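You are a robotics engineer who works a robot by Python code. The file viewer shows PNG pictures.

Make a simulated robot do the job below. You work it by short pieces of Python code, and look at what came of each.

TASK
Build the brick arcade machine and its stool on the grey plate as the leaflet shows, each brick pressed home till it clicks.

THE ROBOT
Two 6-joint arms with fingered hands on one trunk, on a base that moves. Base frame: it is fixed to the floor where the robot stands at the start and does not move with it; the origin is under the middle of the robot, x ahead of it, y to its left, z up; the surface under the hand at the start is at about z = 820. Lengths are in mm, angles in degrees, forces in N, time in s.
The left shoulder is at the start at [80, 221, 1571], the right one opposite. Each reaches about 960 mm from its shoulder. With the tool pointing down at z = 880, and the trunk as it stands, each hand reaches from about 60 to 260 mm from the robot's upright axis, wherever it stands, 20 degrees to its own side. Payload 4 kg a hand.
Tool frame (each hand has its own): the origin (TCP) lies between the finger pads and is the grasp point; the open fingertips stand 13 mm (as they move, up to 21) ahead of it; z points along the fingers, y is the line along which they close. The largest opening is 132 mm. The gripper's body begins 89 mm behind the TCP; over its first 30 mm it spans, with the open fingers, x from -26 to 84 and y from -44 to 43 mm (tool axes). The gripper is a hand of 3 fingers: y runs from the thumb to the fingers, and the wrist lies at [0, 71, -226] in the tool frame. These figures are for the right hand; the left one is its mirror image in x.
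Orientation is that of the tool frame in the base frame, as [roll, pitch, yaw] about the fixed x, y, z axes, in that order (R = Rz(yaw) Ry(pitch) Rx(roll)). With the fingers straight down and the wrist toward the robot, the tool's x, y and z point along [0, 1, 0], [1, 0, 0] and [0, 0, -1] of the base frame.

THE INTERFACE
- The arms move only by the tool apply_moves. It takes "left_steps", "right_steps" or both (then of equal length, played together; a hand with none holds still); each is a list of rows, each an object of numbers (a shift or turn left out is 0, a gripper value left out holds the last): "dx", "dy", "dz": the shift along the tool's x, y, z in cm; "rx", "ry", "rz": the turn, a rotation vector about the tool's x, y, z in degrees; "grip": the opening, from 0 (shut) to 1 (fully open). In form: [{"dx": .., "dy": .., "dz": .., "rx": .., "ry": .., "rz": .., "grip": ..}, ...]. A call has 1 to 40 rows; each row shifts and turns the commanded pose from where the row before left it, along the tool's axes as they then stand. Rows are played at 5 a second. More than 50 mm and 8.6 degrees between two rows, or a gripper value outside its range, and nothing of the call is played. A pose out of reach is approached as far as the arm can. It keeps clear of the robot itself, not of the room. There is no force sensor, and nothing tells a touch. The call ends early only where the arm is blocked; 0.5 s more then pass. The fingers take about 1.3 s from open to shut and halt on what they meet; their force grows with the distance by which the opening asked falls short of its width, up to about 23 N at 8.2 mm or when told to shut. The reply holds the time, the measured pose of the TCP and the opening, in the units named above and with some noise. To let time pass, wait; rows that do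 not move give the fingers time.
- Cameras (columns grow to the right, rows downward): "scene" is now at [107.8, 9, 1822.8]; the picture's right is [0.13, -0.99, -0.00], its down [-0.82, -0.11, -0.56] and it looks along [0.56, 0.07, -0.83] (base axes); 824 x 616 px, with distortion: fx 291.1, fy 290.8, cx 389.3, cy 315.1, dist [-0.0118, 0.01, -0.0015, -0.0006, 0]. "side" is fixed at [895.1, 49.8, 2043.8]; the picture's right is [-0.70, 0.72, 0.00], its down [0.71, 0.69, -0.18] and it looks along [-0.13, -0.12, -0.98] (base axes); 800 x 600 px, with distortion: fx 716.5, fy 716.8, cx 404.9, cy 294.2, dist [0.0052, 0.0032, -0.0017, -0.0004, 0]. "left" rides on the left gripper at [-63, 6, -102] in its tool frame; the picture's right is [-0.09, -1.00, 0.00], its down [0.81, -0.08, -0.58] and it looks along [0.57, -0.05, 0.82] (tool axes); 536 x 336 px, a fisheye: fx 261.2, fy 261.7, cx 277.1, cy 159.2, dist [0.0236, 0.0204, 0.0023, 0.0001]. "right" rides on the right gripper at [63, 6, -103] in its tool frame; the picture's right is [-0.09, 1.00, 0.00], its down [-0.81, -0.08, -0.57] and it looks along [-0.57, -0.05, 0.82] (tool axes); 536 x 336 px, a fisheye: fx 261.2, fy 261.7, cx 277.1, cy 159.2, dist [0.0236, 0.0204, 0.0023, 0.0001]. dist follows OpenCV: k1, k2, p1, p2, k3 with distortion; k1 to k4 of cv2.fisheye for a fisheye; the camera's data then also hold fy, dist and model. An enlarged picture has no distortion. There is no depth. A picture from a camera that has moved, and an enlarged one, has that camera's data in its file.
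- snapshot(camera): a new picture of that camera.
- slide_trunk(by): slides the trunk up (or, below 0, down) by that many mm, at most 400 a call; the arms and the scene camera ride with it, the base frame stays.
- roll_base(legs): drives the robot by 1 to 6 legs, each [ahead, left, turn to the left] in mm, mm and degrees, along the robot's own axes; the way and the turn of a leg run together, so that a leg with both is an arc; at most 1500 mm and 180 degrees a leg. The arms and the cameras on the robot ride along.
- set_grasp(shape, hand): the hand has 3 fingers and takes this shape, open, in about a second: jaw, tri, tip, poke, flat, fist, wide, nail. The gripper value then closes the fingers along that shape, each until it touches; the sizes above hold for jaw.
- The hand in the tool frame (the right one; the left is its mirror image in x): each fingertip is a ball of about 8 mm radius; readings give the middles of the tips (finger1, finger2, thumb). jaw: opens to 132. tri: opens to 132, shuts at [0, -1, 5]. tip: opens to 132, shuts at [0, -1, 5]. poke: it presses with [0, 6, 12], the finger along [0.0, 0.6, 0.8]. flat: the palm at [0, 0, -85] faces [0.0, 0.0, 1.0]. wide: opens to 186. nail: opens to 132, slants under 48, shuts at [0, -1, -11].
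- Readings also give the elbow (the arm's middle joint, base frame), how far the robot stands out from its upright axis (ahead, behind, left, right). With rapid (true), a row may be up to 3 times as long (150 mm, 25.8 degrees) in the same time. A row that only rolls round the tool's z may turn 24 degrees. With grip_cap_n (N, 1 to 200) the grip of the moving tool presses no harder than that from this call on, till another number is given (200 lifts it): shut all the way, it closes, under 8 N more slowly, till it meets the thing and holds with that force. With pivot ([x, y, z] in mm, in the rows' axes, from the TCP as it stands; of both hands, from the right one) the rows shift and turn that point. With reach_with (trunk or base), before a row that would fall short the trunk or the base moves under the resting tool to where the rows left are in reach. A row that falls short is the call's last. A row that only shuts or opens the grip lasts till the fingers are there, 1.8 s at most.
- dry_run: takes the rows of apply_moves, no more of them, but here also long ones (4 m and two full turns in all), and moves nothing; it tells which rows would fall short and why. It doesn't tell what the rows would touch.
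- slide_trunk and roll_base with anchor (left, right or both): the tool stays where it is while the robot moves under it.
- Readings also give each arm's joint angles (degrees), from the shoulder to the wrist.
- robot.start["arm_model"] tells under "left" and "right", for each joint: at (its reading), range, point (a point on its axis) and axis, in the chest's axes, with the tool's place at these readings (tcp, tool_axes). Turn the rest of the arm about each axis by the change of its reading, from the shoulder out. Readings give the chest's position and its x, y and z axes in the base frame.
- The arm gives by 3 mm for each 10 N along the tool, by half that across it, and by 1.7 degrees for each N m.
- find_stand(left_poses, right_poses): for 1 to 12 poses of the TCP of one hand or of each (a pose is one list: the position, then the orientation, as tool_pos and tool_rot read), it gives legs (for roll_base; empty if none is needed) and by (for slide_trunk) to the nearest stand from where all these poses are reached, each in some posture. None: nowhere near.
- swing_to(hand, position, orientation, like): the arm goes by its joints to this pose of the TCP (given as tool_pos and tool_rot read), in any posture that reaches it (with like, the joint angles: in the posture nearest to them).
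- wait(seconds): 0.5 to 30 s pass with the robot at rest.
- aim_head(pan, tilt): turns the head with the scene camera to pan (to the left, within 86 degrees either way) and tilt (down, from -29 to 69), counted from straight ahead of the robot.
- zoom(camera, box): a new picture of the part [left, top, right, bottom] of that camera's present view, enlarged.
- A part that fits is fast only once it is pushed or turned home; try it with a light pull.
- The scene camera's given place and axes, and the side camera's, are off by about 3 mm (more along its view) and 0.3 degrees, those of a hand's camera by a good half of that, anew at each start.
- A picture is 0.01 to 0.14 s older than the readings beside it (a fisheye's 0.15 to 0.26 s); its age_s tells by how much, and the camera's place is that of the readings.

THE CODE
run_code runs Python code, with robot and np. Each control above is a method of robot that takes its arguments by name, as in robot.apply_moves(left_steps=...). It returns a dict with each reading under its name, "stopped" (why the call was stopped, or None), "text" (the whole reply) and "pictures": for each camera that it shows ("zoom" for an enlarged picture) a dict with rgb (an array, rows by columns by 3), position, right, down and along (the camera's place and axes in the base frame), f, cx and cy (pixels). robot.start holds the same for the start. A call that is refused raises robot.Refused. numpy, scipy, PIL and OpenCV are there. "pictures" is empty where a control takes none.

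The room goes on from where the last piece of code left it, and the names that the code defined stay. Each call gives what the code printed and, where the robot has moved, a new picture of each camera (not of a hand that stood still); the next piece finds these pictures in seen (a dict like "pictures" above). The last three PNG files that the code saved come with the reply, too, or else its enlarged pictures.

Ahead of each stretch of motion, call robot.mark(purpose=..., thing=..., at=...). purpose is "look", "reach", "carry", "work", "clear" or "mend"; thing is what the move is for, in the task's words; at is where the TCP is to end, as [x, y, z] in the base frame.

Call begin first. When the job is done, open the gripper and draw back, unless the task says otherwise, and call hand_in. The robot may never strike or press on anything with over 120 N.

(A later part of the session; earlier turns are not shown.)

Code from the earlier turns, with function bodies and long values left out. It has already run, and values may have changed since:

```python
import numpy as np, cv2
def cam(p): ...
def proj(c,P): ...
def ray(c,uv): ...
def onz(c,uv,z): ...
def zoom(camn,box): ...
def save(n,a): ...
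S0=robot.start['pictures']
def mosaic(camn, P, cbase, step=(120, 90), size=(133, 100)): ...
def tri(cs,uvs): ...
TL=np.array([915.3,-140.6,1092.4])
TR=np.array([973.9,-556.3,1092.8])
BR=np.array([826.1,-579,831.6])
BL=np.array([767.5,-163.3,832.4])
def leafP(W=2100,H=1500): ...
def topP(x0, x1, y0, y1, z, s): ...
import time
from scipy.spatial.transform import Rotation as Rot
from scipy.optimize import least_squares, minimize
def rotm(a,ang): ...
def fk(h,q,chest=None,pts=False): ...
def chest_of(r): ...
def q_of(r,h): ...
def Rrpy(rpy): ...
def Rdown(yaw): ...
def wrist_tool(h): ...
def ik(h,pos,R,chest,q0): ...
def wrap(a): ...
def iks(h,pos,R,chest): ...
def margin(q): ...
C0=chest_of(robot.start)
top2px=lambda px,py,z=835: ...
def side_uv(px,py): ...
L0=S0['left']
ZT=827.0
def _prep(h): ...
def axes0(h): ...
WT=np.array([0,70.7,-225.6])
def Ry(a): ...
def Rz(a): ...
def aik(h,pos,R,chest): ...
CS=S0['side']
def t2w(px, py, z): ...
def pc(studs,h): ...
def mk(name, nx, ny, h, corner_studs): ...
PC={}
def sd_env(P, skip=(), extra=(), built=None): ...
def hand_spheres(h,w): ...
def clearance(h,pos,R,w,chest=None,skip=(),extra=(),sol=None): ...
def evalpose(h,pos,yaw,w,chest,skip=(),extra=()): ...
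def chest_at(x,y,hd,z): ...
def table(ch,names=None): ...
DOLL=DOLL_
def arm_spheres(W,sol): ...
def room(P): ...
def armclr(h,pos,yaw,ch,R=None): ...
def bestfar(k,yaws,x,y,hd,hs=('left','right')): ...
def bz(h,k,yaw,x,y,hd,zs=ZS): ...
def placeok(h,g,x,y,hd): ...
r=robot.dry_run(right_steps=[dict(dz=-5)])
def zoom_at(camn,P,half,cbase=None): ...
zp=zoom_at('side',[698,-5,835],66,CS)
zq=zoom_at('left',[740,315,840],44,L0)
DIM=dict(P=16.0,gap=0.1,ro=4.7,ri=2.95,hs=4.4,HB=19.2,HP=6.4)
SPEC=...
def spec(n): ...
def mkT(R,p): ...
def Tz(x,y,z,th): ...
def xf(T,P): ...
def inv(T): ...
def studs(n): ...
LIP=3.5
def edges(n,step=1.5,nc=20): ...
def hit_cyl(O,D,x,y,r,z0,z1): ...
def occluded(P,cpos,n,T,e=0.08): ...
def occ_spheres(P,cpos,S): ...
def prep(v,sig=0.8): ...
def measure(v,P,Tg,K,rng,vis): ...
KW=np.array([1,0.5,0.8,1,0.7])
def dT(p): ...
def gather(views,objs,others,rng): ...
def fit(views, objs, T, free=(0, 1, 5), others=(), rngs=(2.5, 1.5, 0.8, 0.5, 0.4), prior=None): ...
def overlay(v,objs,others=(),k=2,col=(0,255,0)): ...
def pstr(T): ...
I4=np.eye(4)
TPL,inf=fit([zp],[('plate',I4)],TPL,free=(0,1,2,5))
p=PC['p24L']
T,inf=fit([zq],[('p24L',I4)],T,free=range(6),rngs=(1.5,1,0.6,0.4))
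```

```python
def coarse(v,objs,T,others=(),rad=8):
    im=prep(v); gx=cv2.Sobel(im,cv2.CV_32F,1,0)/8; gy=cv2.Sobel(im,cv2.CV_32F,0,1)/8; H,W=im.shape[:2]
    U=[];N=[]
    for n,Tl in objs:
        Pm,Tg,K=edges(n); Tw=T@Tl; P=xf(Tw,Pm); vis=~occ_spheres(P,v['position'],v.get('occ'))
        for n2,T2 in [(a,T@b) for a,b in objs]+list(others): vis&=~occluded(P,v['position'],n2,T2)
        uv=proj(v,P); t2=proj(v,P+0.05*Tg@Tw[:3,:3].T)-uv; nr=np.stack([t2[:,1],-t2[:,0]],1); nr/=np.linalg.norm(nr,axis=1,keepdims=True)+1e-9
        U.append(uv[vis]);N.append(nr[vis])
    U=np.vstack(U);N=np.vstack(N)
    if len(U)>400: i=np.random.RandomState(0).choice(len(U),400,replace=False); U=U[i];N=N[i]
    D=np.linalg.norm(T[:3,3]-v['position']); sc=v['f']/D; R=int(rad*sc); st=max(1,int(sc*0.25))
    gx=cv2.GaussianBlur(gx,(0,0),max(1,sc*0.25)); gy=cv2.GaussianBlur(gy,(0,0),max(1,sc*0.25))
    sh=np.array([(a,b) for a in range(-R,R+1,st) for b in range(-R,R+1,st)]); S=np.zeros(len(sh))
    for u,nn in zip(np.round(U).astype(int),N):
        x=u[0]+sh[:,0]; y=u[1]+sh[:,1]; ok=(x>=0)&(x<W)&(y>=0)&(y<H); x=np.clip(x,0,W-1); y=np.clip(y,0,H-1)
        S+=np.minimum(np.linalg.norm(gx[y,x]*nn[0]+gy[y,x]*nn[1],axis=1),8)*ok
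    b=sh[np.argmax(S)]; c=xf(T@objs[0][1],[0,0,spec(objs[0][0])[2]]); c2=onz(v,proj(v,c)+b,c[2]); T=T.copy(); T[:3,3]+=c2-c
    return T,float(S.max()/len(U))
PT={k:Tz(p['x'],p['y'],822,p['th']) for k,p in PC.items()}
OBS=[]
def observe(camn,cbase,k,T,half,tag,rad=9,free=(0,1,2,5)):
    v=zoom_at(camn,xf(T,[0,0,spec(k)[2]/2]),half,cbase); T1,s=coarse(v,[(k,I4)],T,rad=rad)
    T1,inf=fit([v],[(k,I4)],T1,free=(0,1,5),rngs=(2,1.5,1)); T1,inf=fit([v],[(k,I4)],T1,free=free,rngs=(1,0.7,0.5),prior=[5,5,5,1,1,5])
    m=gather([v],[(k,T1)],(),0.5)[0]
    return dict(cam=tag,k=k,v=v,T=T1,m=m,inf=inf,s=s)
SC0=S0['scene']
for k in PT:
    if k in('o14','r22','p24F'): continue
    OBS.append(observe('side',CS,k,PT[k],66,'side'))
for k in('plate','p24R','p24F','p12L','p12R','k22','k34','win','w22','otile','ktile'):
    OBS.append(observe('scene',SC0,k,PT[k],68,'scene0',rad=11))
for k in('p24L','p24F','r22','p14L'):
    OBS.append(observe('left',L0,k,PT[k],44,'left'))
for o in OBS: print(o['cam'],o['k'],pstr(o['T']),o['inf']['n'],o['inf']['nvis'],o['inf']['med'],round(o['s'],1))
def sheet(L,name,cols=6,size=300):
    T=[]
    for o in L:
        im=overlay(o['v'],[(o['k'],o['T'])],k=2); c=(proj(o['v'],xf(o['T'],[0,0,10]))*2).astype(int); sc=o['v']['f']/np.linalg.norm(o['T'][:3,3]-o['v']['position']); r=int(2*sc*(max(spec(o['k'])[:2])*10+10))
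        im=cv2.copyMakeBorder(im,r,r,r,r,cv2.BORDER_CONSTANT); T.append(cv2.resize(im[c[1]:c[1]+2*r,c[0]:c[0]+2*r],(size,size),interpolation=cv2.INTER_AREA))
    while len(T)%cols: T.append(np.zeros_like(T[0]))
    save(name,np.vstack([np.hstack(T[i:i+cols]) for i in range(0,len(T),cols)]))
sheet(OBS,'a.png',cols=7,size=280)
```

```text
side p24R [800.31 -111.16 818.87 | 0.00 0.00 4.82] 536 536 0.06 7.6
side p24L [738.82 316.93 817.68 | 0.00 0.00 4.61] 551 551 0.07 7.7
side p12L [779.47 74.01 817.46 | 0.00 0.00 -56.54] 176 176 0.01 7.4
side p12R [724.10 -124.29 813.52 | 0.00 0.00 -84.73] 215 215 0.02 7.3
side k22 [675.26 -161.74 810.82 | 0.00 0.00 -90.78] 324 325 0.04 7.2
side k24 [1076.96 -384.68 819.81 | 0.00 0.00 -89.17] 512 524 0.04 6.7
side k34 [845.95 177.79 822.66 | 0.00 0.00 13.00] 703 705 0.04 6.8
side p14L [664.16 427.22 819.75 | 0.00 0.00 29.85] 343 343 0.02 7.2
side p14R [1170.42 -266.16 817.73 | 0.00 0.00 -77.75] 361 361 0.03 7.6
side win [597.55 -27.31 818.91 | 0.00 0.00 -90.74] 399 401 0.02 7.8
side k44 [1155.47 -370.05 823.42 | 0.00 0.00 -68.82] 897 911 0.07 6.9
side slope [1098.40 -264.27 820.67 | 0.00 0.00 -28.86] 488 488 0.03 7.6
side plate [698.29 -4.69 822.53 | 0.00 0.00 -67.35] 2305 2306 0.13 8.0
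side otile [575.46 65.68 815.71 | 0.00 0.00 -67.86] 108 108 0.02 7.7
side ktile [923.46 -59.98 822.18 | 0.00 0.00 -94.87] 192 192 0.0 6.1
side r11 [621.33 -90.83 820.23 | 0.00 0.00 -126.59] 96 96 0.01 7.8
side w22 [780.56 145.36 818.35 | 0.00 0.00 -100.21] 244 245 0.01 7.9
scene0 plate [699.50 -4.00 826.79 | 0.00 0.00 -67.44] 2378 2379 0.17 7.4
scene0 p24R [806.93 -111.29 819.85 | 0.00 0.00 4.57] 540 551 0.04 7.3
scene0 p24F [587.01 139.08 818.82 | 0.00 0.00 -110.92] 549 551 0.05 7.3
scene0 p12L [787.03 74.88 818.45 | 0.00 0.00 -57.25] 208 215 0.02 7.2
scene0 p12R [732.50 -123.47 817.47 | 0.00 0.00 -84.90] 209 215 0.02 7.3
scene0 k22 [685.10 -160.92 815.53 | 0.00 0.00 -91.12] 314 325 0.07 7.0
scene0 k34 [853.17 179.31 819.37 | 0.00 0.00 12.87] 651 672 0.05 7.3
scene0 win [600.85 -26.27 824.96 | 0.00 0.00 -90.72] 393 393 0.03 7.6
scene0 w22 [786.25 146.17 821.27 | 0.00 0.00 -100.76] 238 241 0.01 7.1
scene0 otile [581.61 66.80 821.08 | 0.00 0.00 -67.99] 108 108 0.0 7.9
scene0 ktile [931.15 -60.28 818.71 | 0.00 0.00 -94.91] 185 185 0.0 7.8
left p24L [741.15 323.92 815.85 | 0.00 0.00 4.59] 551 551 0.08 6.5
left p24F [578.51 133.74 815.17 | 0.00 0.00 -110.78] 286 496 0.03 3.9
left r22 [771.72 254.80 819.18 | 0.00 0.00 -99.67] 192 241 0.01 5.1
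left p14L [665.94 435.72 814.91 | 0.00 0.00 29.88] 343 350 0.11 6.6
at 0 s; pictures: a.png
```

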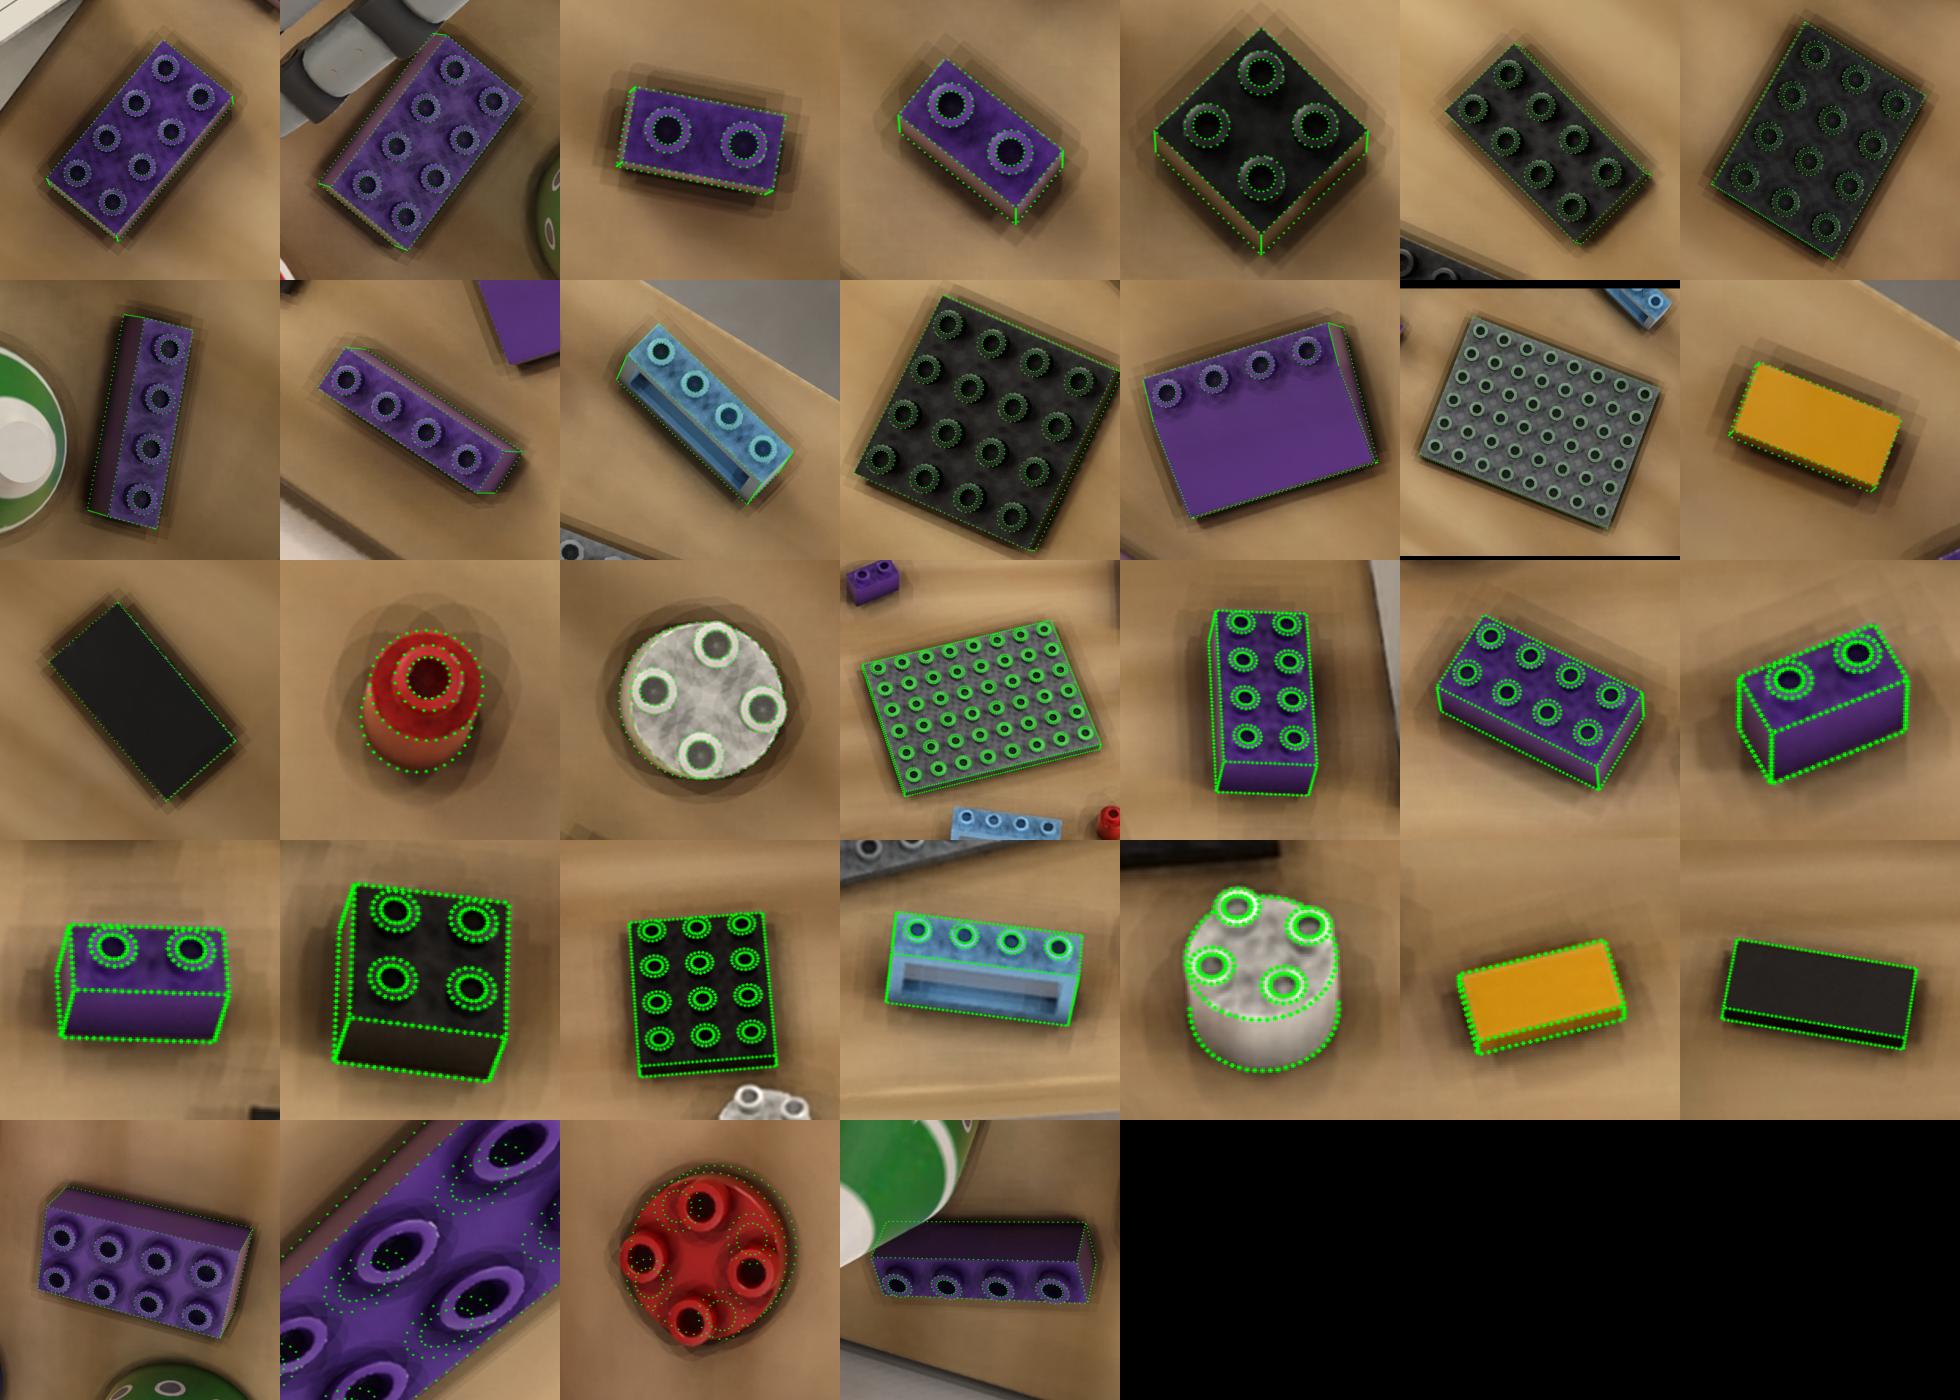

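```python
OBS=[o for o in OBS if not(o['cam']=='left' and o['k'] in('p24F','r22'))]
best=None
for th in(-90,-75,-60,-45,-30,-15):
    o=observe('left',L0,'r22',Tz(772,252,819,th),44,'left',rad=5)
    if best is None or o['s']>best['s']: best=o
print(pstr(best['T']),best['s']); OBS.append(best)
for o in OBS: PT[o['k']]=o['T'].copy() if o['cam']=='side' or o['k'] in('p24F','r22') else PT[o['k']]
def corr(v,x):
    # correction in the camera's own axes
    R=np.stack([v['right'],v['down'],v['along']],1); U,_,Vt=np.linalg.svd(R); R=U@Vt; R2=R@Rot.from_rotvec(np.radians(x[3:])).as_matrix()
    w=dict(v); w['position']=v['position']+R@x[:3]; w['right'],w['down'],w['along']=R2.T; return w
def bundle(OBS,dims,cams,sig,CAL,zt0):
    names=sorted({o['k'] for o in OBS}); x0=[]
    for k in names: x0+=[*PT[k][:2,3],np.degrees(np.arctan2(PT[k][1,0],PT[k][0,0]))]
    nc=len(x0)
    for c in cams: x0+=list(CAL.get(c,np.zeros(6)))
    nd=len(x0); x0+=[DIM[d] for d in dims]+[zt0]; cache={}
    def res(x):
        for i,d in enumerate(dims): DIM[d]=x[nd+i]
        key=tuple(x[nd:-1]); 
        if key not in cache: cache[key]={k:edges(k)[0] for k in names}
        E=cache[key]; r=[]
        for o in OBS:
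            i=names.index(o['k']); T=Tz(x[3*i],x[3*i+1],x[-1],x[3*i+2]); j=cams.index(o['cam']); m=o['m']
            r.append(((proj(corr(o['v'],x[nc+6*j:nc+6*j+6]),xf(T,E[o['k']][m['idx']]))-m['q'])*m['nr']).sum(1)*np.sqrt(m['w']))
        for j,c in enumerate(cams): r.append(np.repeat(x[nc+6*j:nc+6*j+6]/np.array(sig[c]),25)/5)
        return np.concatenate(r)
    s=least_squares(res,np.array(x0),x_scale=1.0,max_nfev=15); s=least_squares(res,s.x,loss='soft_l1',f_scale=0.5,max_nfev=15); x=s.x; r=res(x)
    for i,k in enumerate(names): PT[k]=Tz(x[3*i],x[3*i+1],x[-1],x[3*i+2])
    for j,c in enumerate(cams): CAL[c]=x[nc+6*j:nc+6*j+6]
    return x[-1],np.median(np.abs(r))
DIM['HBASE']=6.4; CAL={}
SIG={'side':[3,3,6,.3,.3,.3],'scene0':[3,3,6,.3,.3,.3],'left':[1.5,1.5,3,.17,.17,.17],'right':[1.5,1.5,3,.17,.17,.17]}
t0=time.time()
zt,med=bundle(OBS,['P','gap','ro','ri','hs','HB','HP','HBASE'],['side','scene0','left'],SIG,CAL,822)
print(zt,med,DIM,{k:v.round(2) for k,v in CAL.items()},time.time()-t0)
for k in PT: print(k,pstr(PT[k]))
```

```text
[773.68 257.19 814.89 | 0.00 0.00 -38.58] 6.73126964036854
821.2655839705362 0.506971786993218 {'P': np.float64(16.031238298271372), 'gap': np.float64(0.2280465276831992), 'ro': np.float64(4.665251052690764), 'ri': np.float64(2.8909338216564593), 'hs': np.float64(4.130404037750418), 'HB': np.float64(18.84008445471807), 'HP': np.float64(6.049722878204618), 'HBASE': np.float64(6.511479164887016)} {'side': array([-0.12, -0.05, -0.64,  0.  ,  0.02,  0.02]), 'scene0': array([ 0.04, -0.07,  0.11, -0.2 ,  0.01,  0.21]), 'left': array([-0.15, -0.33, -0.32,  0.06,  0.3 , -0.75])} 12.4531569480896
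p24R [800.30 -110.98 821.27 | 0.00 0.00 4.79]
p24L [739.18 317.67 821.27 | 0.00 0.00 4.76]
p24F [585.74 139.02 821.27 | 0.00 0.00 -110.94]
p12L [779.62 74.05 821.27 | 0.00 0.00 -56.54]
p12R [724.48 -123.79 821.27 | 0.00 0.00 -84.73]
k22 [676.08 -160.68 821.27 | 0.00 0.00 -90.80]
k24 [1076.74 -384.55 821.27 | 0.00 0.00 -89.17]
k34 [845.97 178.04 821.27 | 0.00 0.00 12.98]
p14L [664.36 426.92 821.27 | 0.00 0.00 29.98]
p14R [1169.96 -265.86 821.27 | 0.00 0.00 -77.76]
win [597.73 -27.03 821.27 | 0.00 0.00 -90.73]
k44 [1155.85 -370.85 821.27 | 0.00 0.00 -68.81]
slope [1098.36 -264.26 821.27 | 0.00 0.00 -28.86]
plate [697.93 -4.56 821.27 | 0.00 0.00 -67.40]
otile [575.91 65.82 821.27 | 0.00 0.00 -67.86]
ktile [923.37 -60.02 821.27 | 0.00 0.00 -94.87]
r11 [621.30 -90.75 821.27 | 0.00 0.00 -126.59]
w22 [780.70 145.36 821.27 | 0.00 0.00 -100.21]
r22 [772.66 255.06 821.27 | 0.00 0.00 -38.55]
o14 [573.00 374.00 822.00 | 0.00 0.00 -72.00]
at 0 s; pictures: 107_zoom.png, 108_zoom.png, 109_zoom.png
```

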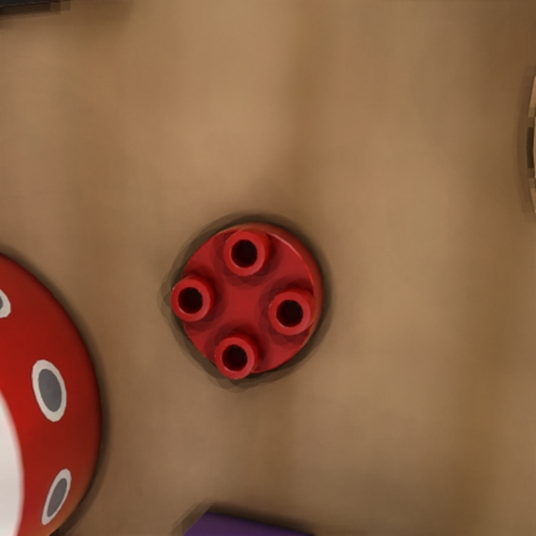

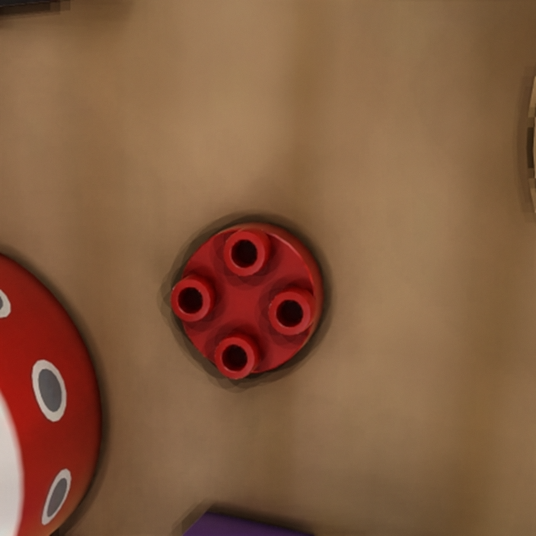

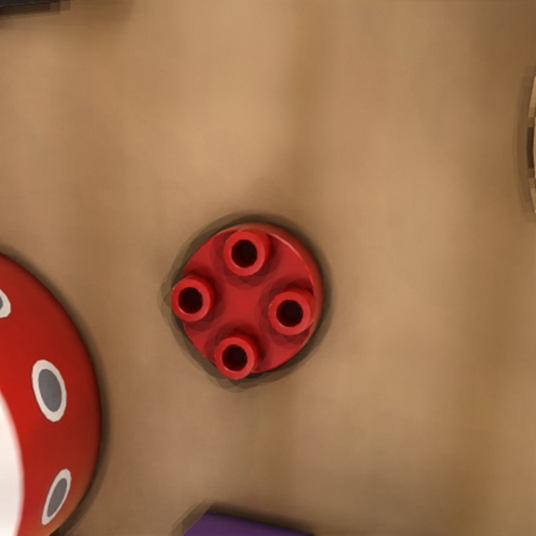

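```python
def gn(res,x0,it=8,c=0.6,eps=1e-3,nrob=None):
    x=np.array(x0,float)
    for i in range(it):
        r=res(x); J=np.stack([(res(x+eps*e)-r)/eps for e in np.eye(len(x))],1)
        w=1/(1+(r/(c*(4 if i==1 else 1)))**2) if i>0 else np.ones(len(r))
        if nrob is not None: w[nrob:]=1
        H=J.T@(J*w[:,None])+1e-6*np.eye(len(x)); d=np.linalg.solve(H,-J.T@(r*w)); x+=d
        if i>2 and np.abs(d).max()<2e-3: break
    return x,res(x),np.sqrt(np.diag(np.linalg.inv(H)))
def bundle(OBS,dims,cams,sig,CAL,zt0):
    names=sorted({o['k'] for o in OBS}); x0=[]
    for k in names: x0+=[*PT[k][:2,3],np.degrees(np.arctan2(PT[k][1,0],PT[k][0,0]))]
    nc=len(x0)
    for c in cams: x0+=list(CAL.get(c,np.zeros(6)))
    nd=len(x0); x0+=[DIM[d] for d in dims]+[zt0]; cache={}
    def res(x):
        for i,d in enumerate(dims): DIM[d]=x[nd+i]
        key=tuple(x[nd:-1]); 
        if key not in cache: cache[key]={k:edges(k)[0] for k in names}
        E=cache[key]; r=[]
        for o in OBS:
            i=names.index(o['k']); T=Tz(x[3*i],x[3*i+1],x[-1],x[3*i+2]); j=cams.index(o['cam']); m=o['m']
            r.append(((proj(corr(o['v'],x[nc+6*j:nc+6*j+6]),xf(T,E[o['k']][m['idx']]))-m['q'])*m['nr']).sum(1)*np.sqrt(m['w']))
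        for j,c in enumerate(cams): r.append(3*x[nc+6*j:nc+6*j+6]/np.array(sig[c]))
        return np.concatenate(r)
    x,r,sd=gn(res,x0,nrob=-6*len(cams))
    for i,k in enumerate(names): PT[k]=Tz(x[3*i],x[3*i+1],x[-1],x[3*i+2])
    for j,c in enumerate(cams): CAL[c]=x[nc+6*j:nc+6*j+6]
    a=0;L=[]
    for o in OBS: n=len(o['m']['w']); L.append((o['cam'][:3],o['k'],round(float(np.median(np.abs(r[a:a+n]))),2))); a+=n
    return x[-1],L
SIG['left']=[3,3,3,.6,.6,.6]; DIM['P']=16.0
zt,L=bundle(OBS,['gap','ro','ri','hs','HB','HP','HBASE'],['side','scene0','left'],SIG,CAL,822)
print(zt,L,{k:round(float(v),2) for k,v in DIM.items()},{k:v.round(2) for k,v in CAL.items()})
for k in PT: print(k,pstr(PT[k]))
save('a.png',np.zeros((8,8,3)))
```

```text
821.2111281342926 [('sid', 'p24R', 0.18), ('sid', 'p24L', 0.22), ('sid', 'p12L', 0.2), ('sid', 'p12R', 0.18), ('sid', 'k22', 0.3), ('sid', 'k24', 0.34), ('sid', 'k34', 0.4), ('sid', 'p14L', 0.23), ('sid', 'p14R', 0.27), ('sid', 'win', 0.19), ('sid', 'k44', 0.27), ('sid', 'slope', 0.29), ('sid', 'plate', 0.16), ('sid', 'otile', 0.13), ('sid', 'ktile', 0.3), ('sid', 'r11', 0.4), ('sid', 'w22', 0.21), ('sce', 'plate', 0.26), ('sce', 'p24R', 0.31), ('sce', 'p24F', 0.24), ('sce', 'p12L', 0.33), ('sce', 'p12R', 0.27), ('sce', 'k22', 0.26), ('sce', 'k34', 0.27), ('sce', 'win', 0.24), ('sce', 'w22', 0.26), ('sce', 'otile', 0.23), ('sce', 'ktile', 0.18), ('lef', 'p24L', 0.18), ('lef', 'p14L', 0.23), ('lef', 'r22', 0.22)] {'P': 16.0, 'gap': 0.22, 'ro': 4.66, 'ri': 2.89, 'hs': 4.15, 'HB': 18.75, 'HP': 5.76, 'HBASE': 5.67} {'side': array([ 0.38,  1.85,  2.33, -0.15,  0.09,  0.01]), 'scene0': array([-1.46,  2.76,  5.72, -0.  , -0.13, -0.07]), 'left': array([-2.09, -0.75, -4.03, -0.  ,  0.04,  0.06])}
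p24R [802.41 -105.82 821.21 | 0.00 0.00 4.77]
p24L [741.35 320.55 821.21 | 0.00 0.00 4.57]
p24F [583.38 141.89 821.21 | 0.00 0.00 -110.85]
p12L [781.82 78.61 821.21 | 0.00 0.00 -56.57]
p12R [727.26 -118.05 821.21 | 0.00 0.00 -84.73]
k22 [679.28 -154.71 821.21 | 0.00 0.00 -90.86]
k24 [1077.89 -378.56 821.21 | 0.00 0.00 -89.23]
k34 [847.80 182.50 821.21 | 0.00 0.00 12.96]
p14L [666.59 431.14 821.21 | 0.00 0.00 29.90]
p14R [1170.62 -260.05 821.21 | 0.00 0.00 -77.79]
win [600.41 -22.26 821.21 | 0.00 0.00 -90.72]
k44 [1156.95 -365.33 821.21 | 0.00 0.00 -68.86]
slope [1099.46 -258.80 821.21 | 0.00 0.00 -28.85]
plate [700.16 0.12 821.21 | 0.00 0.00 -67.35]
otile [579.31 70.43 821.21 | 0.00 0.00 -67.85]
ktile [925.06 -55.11 821.21 | 0.00 0.00 -94.89]
r11 [623.94 -85.55 821.21 | 0.00 0.00 -138.12]
w22 [782.81 149.69 821.21 | 0.00 0.00 -100.26]
r22 [773.51 253.87 821.21 | 0.00 0.00 -38.63]
o14 [573.00 374.00 822.00 | 0.00 0.00 -72.00]
at 0 s; pictures: a.png
```

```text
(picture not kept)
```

```python
ZT=821.2
DIM.update(gap=0.2,ro=4.68,ri=2.9,hs=4.3,HB=19.2,HP=6.4,HBASE=6.4)
OFF=np.array([2.0,4.7,0])  # side-camera shift found by the bundle
for P_ in(TL,TR,BR,BL): P_+=np.array([2,4.5,-3])
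DOLL=[(x+2,y+5,r,h,c) for x,y,r,h,c in DOLL]
def syncPC():
    for k in list(PC):
        T=PT[k]; PC[k].update(x=T[0,3],y=T[1,3],z=T[2,3],th=np.degrees(np.arctan2(T[1,0],T[0,0])))
syncPC()
from scipy.spatial.transform import Slerp
LAST=dict(robot.start); LOG=[]
def meas(h,r=None):
    r=r or LAST; return mkT(Rrpy(r[h+'_tool_pos'.replace('pos','rot')]),r[h+'_tool_pos'])
CMD={h:meas(h) for h in('left','right')}; GRIP={'left':1.0,'right':1.0}; PIC=dict(S0)
def upd(r):
    LAST.update({k:v for k,v in r.items() if k!='pictures'}); PIC.update(r.get('pictures',{})); LOG.append({k:v for k,v in r.items() if k not in('text','pictures')})
    if r.get('stopped'): print('STOPPED:',r['stopped'])
    return r
def Pd(x,y,z,yaw): return mkT(Rdown(yaw),[x,y,z])
def dense(Ts,rad=30,n=40):
    # polyline through poses with rounded corners; returns positions and a running index for the turn
    Ps=[T[:3,3] for T in Ts]; m=len(Ps); pts=[Ps[0]]; u=[0.]
    rad=[rad]*m if np.isscalar(rad) else [0]+list(rad)+[0]
    cur=Ps[0]; cu=0.
    for i in range(1,m):
        if i<m-1:
            la=np.linalg.norm(Ps[i]-Ps[i-1]); lb=np.linalg.norm(Ps[i+1]-Ps[i]); fa=min(0.5 if i>1 else 0.9,rad[i]/(la+1e-9)); fb=min(0.5 if i<m-2 else 0.9,rad[i]/(lb+1e-9))
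            A=Ps[i]+(Ps[i-1]-Ps[i])*fa; B=Ps[i]+(Ps[i+1]-Ps[i])*fb
            for t in np.linspace(0,1,n)[1:]: pts.append(cur+(A-cur)*t); u.append(cu+(i-fa-cu)*t)
            for t in np.linspace(0,1,n)[1:]: pts.append((1-t)**2*A+2*t*(1-t)*Ps[i]+t*t*B); u.append((1-t)**2*(i-fa)+2*t*(1-t)*i+t*t*(i+fb))
            cur=B; cu=i+fb
        else:
            for t in np.linspace(0,1,n)[1:]: pts.append(cur+(Ps[i]-cur)*t); u.append(cu+(i-cu)*t)
    return np.array(pts),np.clip(u,0,m-1)
def plan(h,Ts,grips=None,v=42,w=7.6,rad=30,n=None,ramp=2.0,T0=None):
    Ts=[CMD[h] if T0 is None else T0]+list(Ts); P,u=dense(Ts,rad); sl=Slerp(np.arange(len(Ts)),Rot.from_matrix([T[:3,:3] for T in Ts])); Rs=sl(u)
    dp=np.linalg.norm(np.diff(P,axis=0),axis=1); dr=np.degrees((Rs[:-1].inv()*Rs[1:]).magnitude()); s=np.r_[0,np.cumsum(np.maximum(np.maximum(dp/v,dr/w),1e-6))]
    N=max(int(np.ceil(s[-1]+ramp)),2) if n is None else n
    k=np.arange(N)+0.5; sp=np.minimum(1,np.minimum(k,N-k)/max(ramp,1e-6)); si=np.cumsum(sp)/sp.sum()*s[-1]
    ui=np.interp(si,s,u); out=[mkT(R,[np.interp(a,s,P[:,j]) for j in range(3)]) for a,R in zip(si,sl(np.clip(ui,0,len(Ts)-1)).as_matrix())]
    if grips is None: g=[None]*N
    else:
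        gs=[GRIP[h]]
        for x in grips: gs.append(gs[-1] if x is None else x)
        g=list(np.interp(ui,np.arange(len(Ts)),gs))
    return list(zip(out,g))
def rows(h,pl):
    T=CMD[h]; R=[]
    for Tn,g in pl:
        D=inv(T)@Tn; rv=np.degrees(Rot.from_matrix(D[:3,:3]).as_rotvec()); r=dict(dx=D[0,3]/10,dy=D[1,3]/10,dz=D[2,3]/10,rx=rv[0],ry=rv[1],rz=rv[2])
        if g is not None: r['grip']=float(np.clip(g,0,1))
        R.append({k:round(float(x),5) for k,x in r.items()}); T=Tn
    return R
def pad(h,pl,n,front=0): 
    pl=[(CMD[h],None)]*front+list(pl); return pl+[(pl[-1][0],None)]*(n-len(pl))
WIDTH={}
def body(h,T,w,ch):
    S=hand_spheres(h,w); P=xf(T,S[:,:3]); r=S[:,3]; lab=['fing']*18+['palm']*6+['cam']*2+['link']*3; s=aik(h,T[:3,3],T[:3,:3],ch); q=None
    if s:
        P2,r2=arm_spheres(xf(T,WT),s); P=np.vstack([P,P2]); r=np.r_[r,r2]; lab+=['wrist']*2+['fore']*10+['upper']*2; q=s[0][0]
    return P,r,lab,q
HELD={'left':None,'right':None}; BUILT={}
def builtlist():
    L=[]
    for k,Tl in BUILT.items():
        T=PT['plate']@Tl; nx,ny,hh,t=spec(k); L.append(dict(name=k,nx=nx,ny=ny,h=hh,x=T[0,3],y=T[1,3],z=T[2,3],th=np.degrees(np.arctan2(T[1,0],T[0,0]))))
    return L
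def check(left=None,right=None,skip=(),ch=None,verbose=False):
    ch=ch or chest_of(LAST); pls={'left':left,'right':right}; n=max(len(p) for p in pls.values() if p); out={}; B={}
    for h,pl in pls.items():
        w=LAST[h+'_gripper_width']; B[h]=[]; worst=(1e9,); mm=(1e9,); qp=None; jump=0
        for i in range(n):
            T,g=(CMD[h],None) if not pl else pl[min(i,len(pl)-1)]
            if g is not None and not HELD[h]: w=g*132
            P,r,lab,q=body(h,T,w,ch)
            if HELD[h]:
                k,G=HELD[h]; nx,ny,hh,t=spec(k); Q=xf(T@G,[(a*(nx*8-3),b*(ny*8-3),3) for a in(-1,0,1) for b in(-1,0,1)]); P=np.vstack([P,Q]); r=np.r_[r,[3]*9]; lab=lab+['held']*9
            B[h].append((P,r))
            if not pl: continue
            if q is None: mm=min(mm,(-99,i)); continue
            mm=min(mm,(round(margin(q)),i)); 
            if qp is not None: jump=max(jump,np.abs(q-qp).max())
            qp=q
            sk=tuple(skip)+tuple(BUILT)+tuple(x[0] for x in HELD.values() if x)
            for k,d in sd_env(P,sk,[b for b in builtlist() if b['name'] not in skip]).items():
                j=np.argmin(d-r); worst=min(worst,(round(float(d[j]-r[j]),1),k,lab[j],i))
        if pl: out[h]=dict(n=len(pl),clear=worst,margin=mm,jump=round(jump),q=None if qp is None else qp.round().astype(int).tolist())
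    out['arms']=round(min(np.min(np.linalg.norm(a[0][:,None]-b[0][None],axis=2)-a[1][:,None]-b[1][None]) for a,b in zip(B['left'],B['right'])))
    return out
def kw(left,right):
    n=max(len(p) for p in(left,right) if p); a={}
    if left: left=pad('left',left,n); a['left_steps']=rows('left',left)
    if right: right=pad('right',right,n); a['right_steps']=rows('right',right)
    return a
def dry(left=None,right=None):
    r=robot.dry_run(**kw(left,right)); return [l for l in r['text'].split('\n') if 'fingertips' not in l]
def go(left=None,right=None,**opt):
    r=robot.apply_moves(**kw(left,right),**opt)
    for h,pl in(('left',left),('right',right)):
        if pl:
            CMD[h]=pl[-1][0].copy(); gs=[g for T,g in pl if g is not None]
            if gs: GRIP[h]=gs[-1]
    upd(r)
    for h,pl in(('left',left),('right',right)):
        if pl: print(h,'t',r['time_s'],'at',r[h+'_tool_pos'],r[h+'_tool_rot'],'err',(meas(h)[:3,3]-CMD[h][:3,3]).round(1),'w',r[h+'_gripper_width'],r[h+'_fingertips'])
    return r
gL=76/132
pr=plan('right',[Pd(560,-225,990,165),Pd(472,-110,990,-115),Pd(472,-106,990,-92)],[None,None,gL],rad=60)
pl=plan('left',[Pd(620,221,1030,165),Pd(450,230,1010,-120),Pd(411,240,1000,-110)],[None,None,gL],rad=60)
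print(check(pl,pr)); print(dry(pl,pr))
for h,p_ in(('left',pl),('right',pr)): print([None if (q:=body(h,T,80,C0)[3]) is None else int(margin(q)) for T,g in p_])
```

```text
{'left': {'n': 24, 'clear': (105.8, 'wallL', 'fore', 21), 'margin': (4, 5), 'jump': 7, 'q': [9, -17, 118, 20, -65, 148]}, 'right': {'n': 26, 'clear': (84.4, 'doll2', 'fing', 0), 'margin': (-4, 3), 'jump': 8, 'q': [-20, -6, 106, -16, -62, -155]}, 'arms': 218}
['right hand would fall short: row 2, 3, 4, 5, 6, 7, 8 (row 2: joint 5 at its end (1 is at the shoulder); short by 6.0 mm and 6.0 degrees; another posture of the arm reaches the last pose; with reach_with the robot looks for a place from which the rows are in reach)']
[10, 9, 7, 5, 4, 3, 3, 3, 4, 5, 6, 8, 11, 14, 17, 21, 25, 29, 33, 37, 34, 29, 25, 24]
[1, -1, -3, -4, -4, -3, -2, 0, 1, 3, 6, 9, 12, 16, 19, 22, 26, 29, 33, 36, 40, 38, 32, 25, 18, 16]
at 0 s; pictures: scene, side
```

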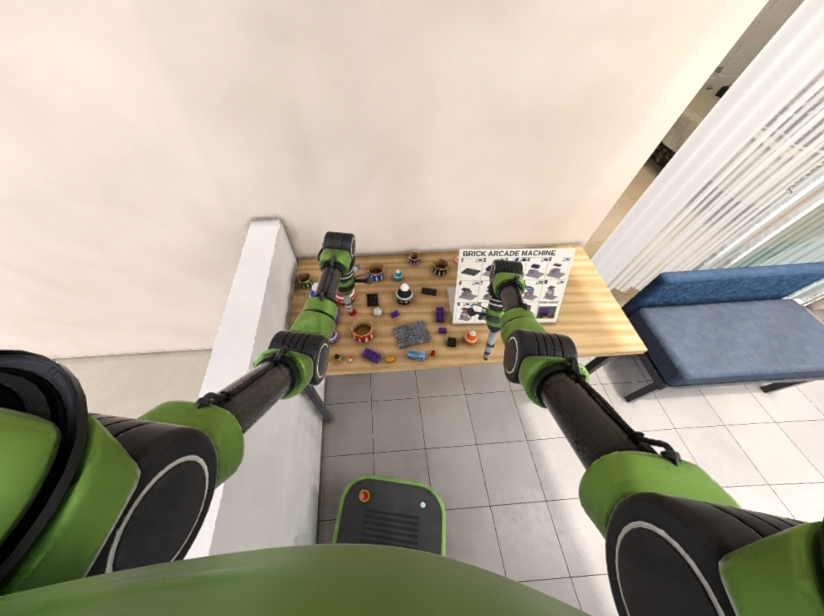

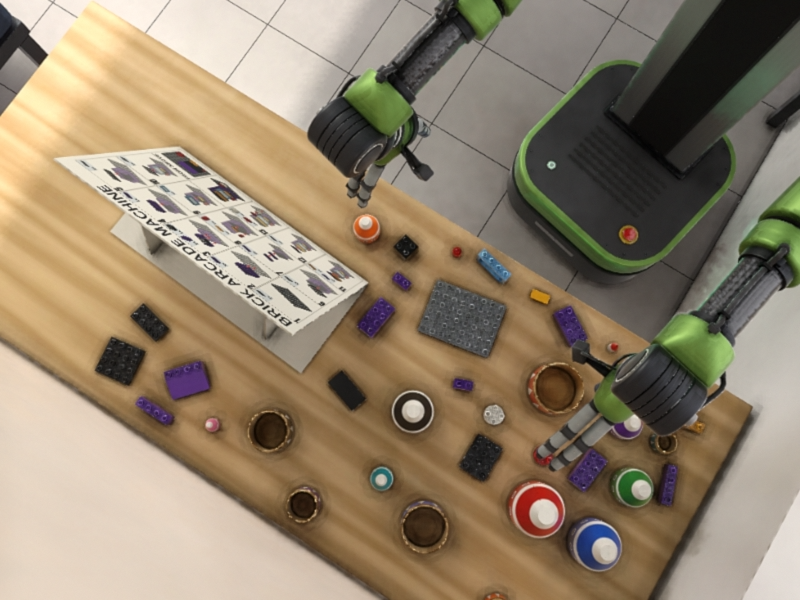

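```python
def Pl(x,y,z,yaw,lean,az=0): return mkT(Rz(np.radians(az))@Ry(np.radians(-lean))@Rz(np.radians(-az))@Rdown(yaw),[x,y,z])
pr=plan('right',[Pl(590,-225,985,135,18),Pl(520,-160,975,-165,10),Pd(472,-106,960,-88)],[None,None,gL],rad=60)
pl=plan('left',[Pl(620,221,1030,160,15),Pl(480,235,1010,-150,3),Pd(411,270,990,-100)],[None,None,gL],rad=60)
c=check(pl,pr); d=dry(pl,pr); print(c,d)
ch=chest_at(330,0,0,1571)
print(check([(Pd(741,270,990,-100),gL)],[(Pd(802,-106,960,-88),gL)],ch=ch))
if not any('short' in l for l in d) and min(c['left']['margin'][0],c['right']['margin'][0])>=0:
    robot.mark(purpose='reach',thing='purple 2x4 bricks',at=[472,-106,960])
    r=go(pl,pr); print(r['text'])
```

```text
{'left': {'n': 25, 'clear': (79.5, 'wallL', 'cam', 24), 'margin': (6, 4), 'jump': 7, 'q': [13, -17, 116, 17, -62, 154]}, 'right': {'n': 27, 'clear': (85.0, 'doll2', 'fing', 0), 'margin': (-3, 2), 'jump': 10, 'q': [-19, -6, 101, -13, -56, -159]}, 'arms': 211} ['right hand would fall short: row 2, 3, 4, 5, 6, 7, 8 (row 2: joint 5 at its end (1 is at the shoulder); short by 6.0 mm and 6.0 degrees; another posture of the arm reaches the last pose; with reach_with the robot looks for a place from which the rows are in reach)']
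{'left': {'n': 1, 'clear': (74.3, 'doll5', 'fing', 0), 'margin': (18, 0), 'jump': 0, 'q': [13, -17, 116, 17, -62, 154]}, 'right': {'n': 1, 'clear': (24.9, 'leaf', 'fing', 0), 'margin': (13, 0), 'jump': 0, 'q': [-19, -6, 101, -13, -56, -159]}, 'arms': 254}
at 0 s; pictures: scene, side
```

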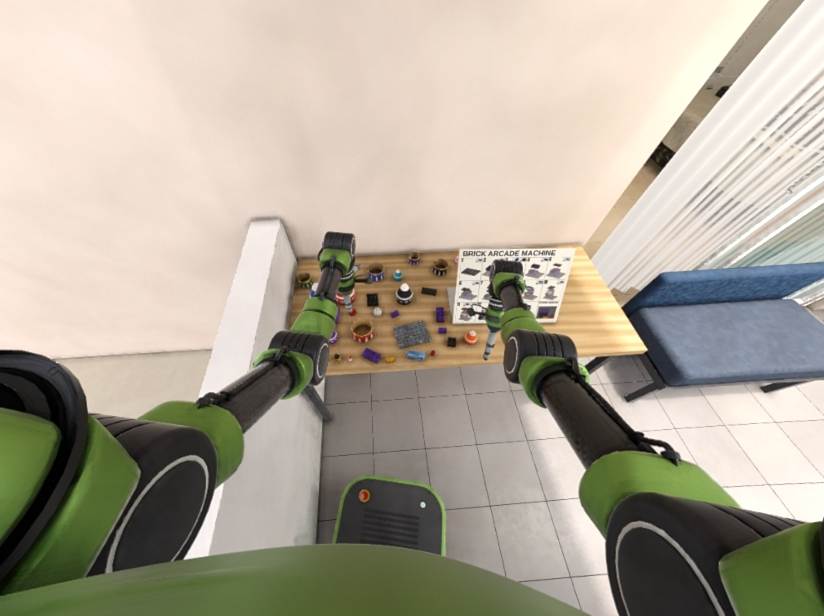

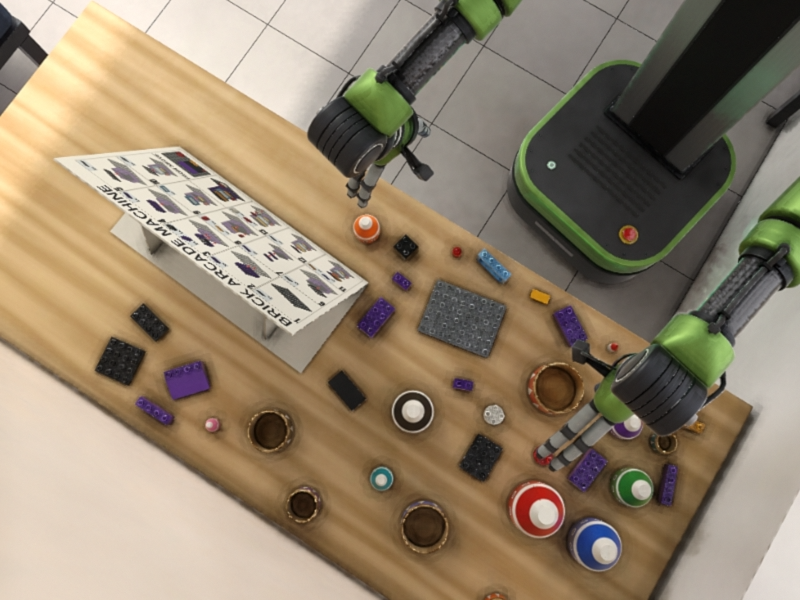

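```python
def jpath(h,T1,T0=None,ch=None,m=8,lift=0):
    ch=ch or chest_of(LAST); T0=CMD[h] if T0 is None else T0
    q0=aik(h,T0[:3,3],T0[:3,:3],ch)[0][0]; q1=aik(h,T1[:3,3],T1[:3,:3],ch)[0][0]
    F=lambda q:mkT(*fk(h,q,ch)[::-1]); E0=inv(F(q0))@T0; E1=inv(F(q1))@T1; out=[]
    for t in np.linspace(0,1,m+1)[1:]:
        E=mkT(Slerp([0,1],Rot.from_matrix([E0[:3,:3],E1[:3,:3]]))(t).as_matrix(),E0[:3,3]*(1-t)+E1[:3,3]*t)
        T=F(q0+(q1-q0)*t)@E; T[2,3]+=lift*np.sin(np.pi*t); out.append(T)
    out[-1]=T1; return out
Wr=jpath('right',Pd(472,-100,960,-88)); Wl=jpath('left',Pd(411,270,990,-100))
print([np.round(T[:3,3]).tolist() for T in Wr]); print([np.round(T[:3,3]).tolist() for T in Wl])
pr=plan('right',Wr,list(np.linspace(1,gL,9)[1:])); pl=plan('left',Wl,list(np.linspace(1,gL,9)[1:]))
c=check(pl,pr); d=dry(pl,pr); print(c,d)
```

```text
[[640.0, -188.0, 960.0], [634.0, -141.0, 945.0], [613.0, -103.0, 937.0], [580.0, -77.0, 932.0], [544.0, -66.0, 930.0], [511.0, -68.0, 931.0], [486.0, -81.0, 939.0], [472.0, -100.0, 960.0]]
[[712.0, 261.0, 1021.0], [682.0, 296.0, 1007.0], [638.0, 323.0, 995.0], [587.0, 337.0, 984.0], [534.0, 338.0, 976.0], [484.0, 325.0, 972.0], [442.0, 301.0, 975.0], [411.0, 270.0, 990.0]]
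{'left': {'n': 26, 'clear': (61.6, 'wallL', 'fing', 16), 'margin': (12, 0), 'jump': 7, 'q': [13, -17, 116, 17, -62, 154]}, 'right': {'n': 28, 'clear': (58.5, 'win', 'fing', 16), 'margin': (2, 0), 'jump': 6, 'q': [-20, -6, 101, -14, -57, -158]}, 'arms': 248} ['every row is in reach']
at 0 s; pictures: scene, side
```

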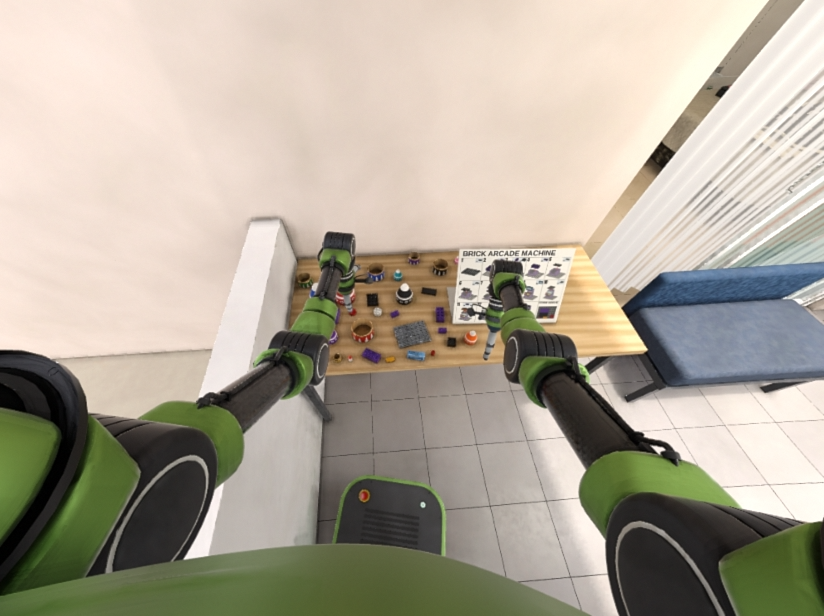

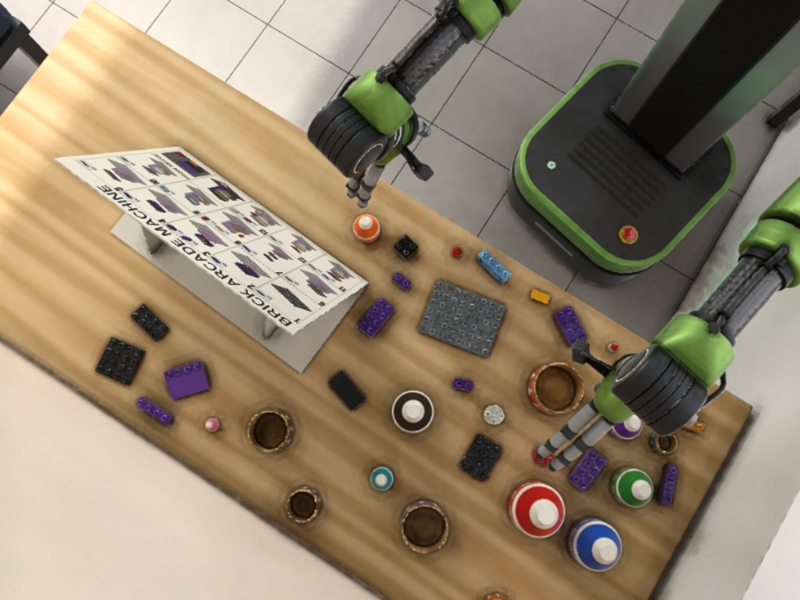

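```python
Wr=jpath('right',Pd(450,-90,960,-88),lift=15); Wl=jpath('left',Pd(400,270,990,-100))
pr=plan('right',Wr,list(np.linspace(1,gL,9)[1:]),n=28); pl=plan('left',Wl,list(np.linspace(1,gL,9)[1:]),n=28)
c=check(pl,pr); d=dry(pl,pr); print(c,d)
if d==['every row is in reach']:
    robot.mark(purpose='reach',thing='purple 2x4 bricks',at=[450,-90,960])
    r=go(pl,pr); print(r['text'])
```

```text
{'left': {'n': 28, 'clear': (59.1, 'wallL', 'fing', 17), 'margin': (12, 0), 'jump': 6, 'q': [14, -19, 117, 17, -61, 153]}, 'right': {'n': 28, 'clear': (63.8, 'win', 'fing', 16), 'margin': (2, 0), 'jump': 6, 'q': [-23, -9, 103, -16, -57, -155]}, 'arms': 237} ['every row is in reach']
left t 7.0 at [398.7, 269.4, 992.2] [179.8, 0.3, -100.2] err [-1.3 -0.6  2.2] w 76.1 [[-11.8, 46.5, 5.1], [12.1, 45.9, 4.2], [1.0, -46.5, 3.7]]
right t 7.0 at [448.2, -88.3, 961.6] [-179.9, 0.1, -88.0] err [-1.8  1.7  1.6] w 78.1 [[11.6, 45.4, 4.8], [-12.2, 45.7, 5.2], [-0.2, -47.9, 4.1]]
time_s: 7.0
left_tool_pos: [398.7, 269.4, 992.2]
left_tool_rot: [179.8, 0.3, -100.2]
left_gripper_width: 76.1
left_shape: jaw
left_fingertips: [[-11.8, 46.5, 5.1], [12.1, 45.9, 4.2], [1.0, -46.5, 3.7]]
left_joint angles: [13.7, -19.3, 0.0, 117.9, 16.9, -62.2, 153.0]
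left_elbow: [-5.9, 198.4, 1208.4]
right_tool_pos: [448.2, -88.3, 961.6]
right_tool_rot: [-179.9, 0.1, -88.0]
right_gripper_width: 78.1
right_shape: jaw
right_fingertips: [[11.6, 45.4, 4.8], [-12.2, 45.7, 5.2], [-0.2, -47.9, 4.1]]
right_joint angles: [-23.5, -9.2, 0.0, 104.3, -16.1, -58.0, -154.5]
right_elbow: [59.0, -230.6, 1195.0]
left joints allow a turn about the tool's z of: [80.0, -10.0]
right joints allow a turn about the tool's z of: [100.0, -10.0]
trunk travel left (down, up): [-824.0, 16.0]
robot x, y, heading: [-0.7, 0.8, 0.1]
stands out: [523.0, 290.0, 360.0, 315.0]
chest position: [1.6, 1.0, 1570.5]
chest axes: [[1.0, 0.0, -0.0011], [0.0, 1.0, -0.0003], [0.0011, 0.0003, 1.0]]
head pan, tilt: [7.3, 55.6]
at 7 s; pictures: scene, right, left, side
```

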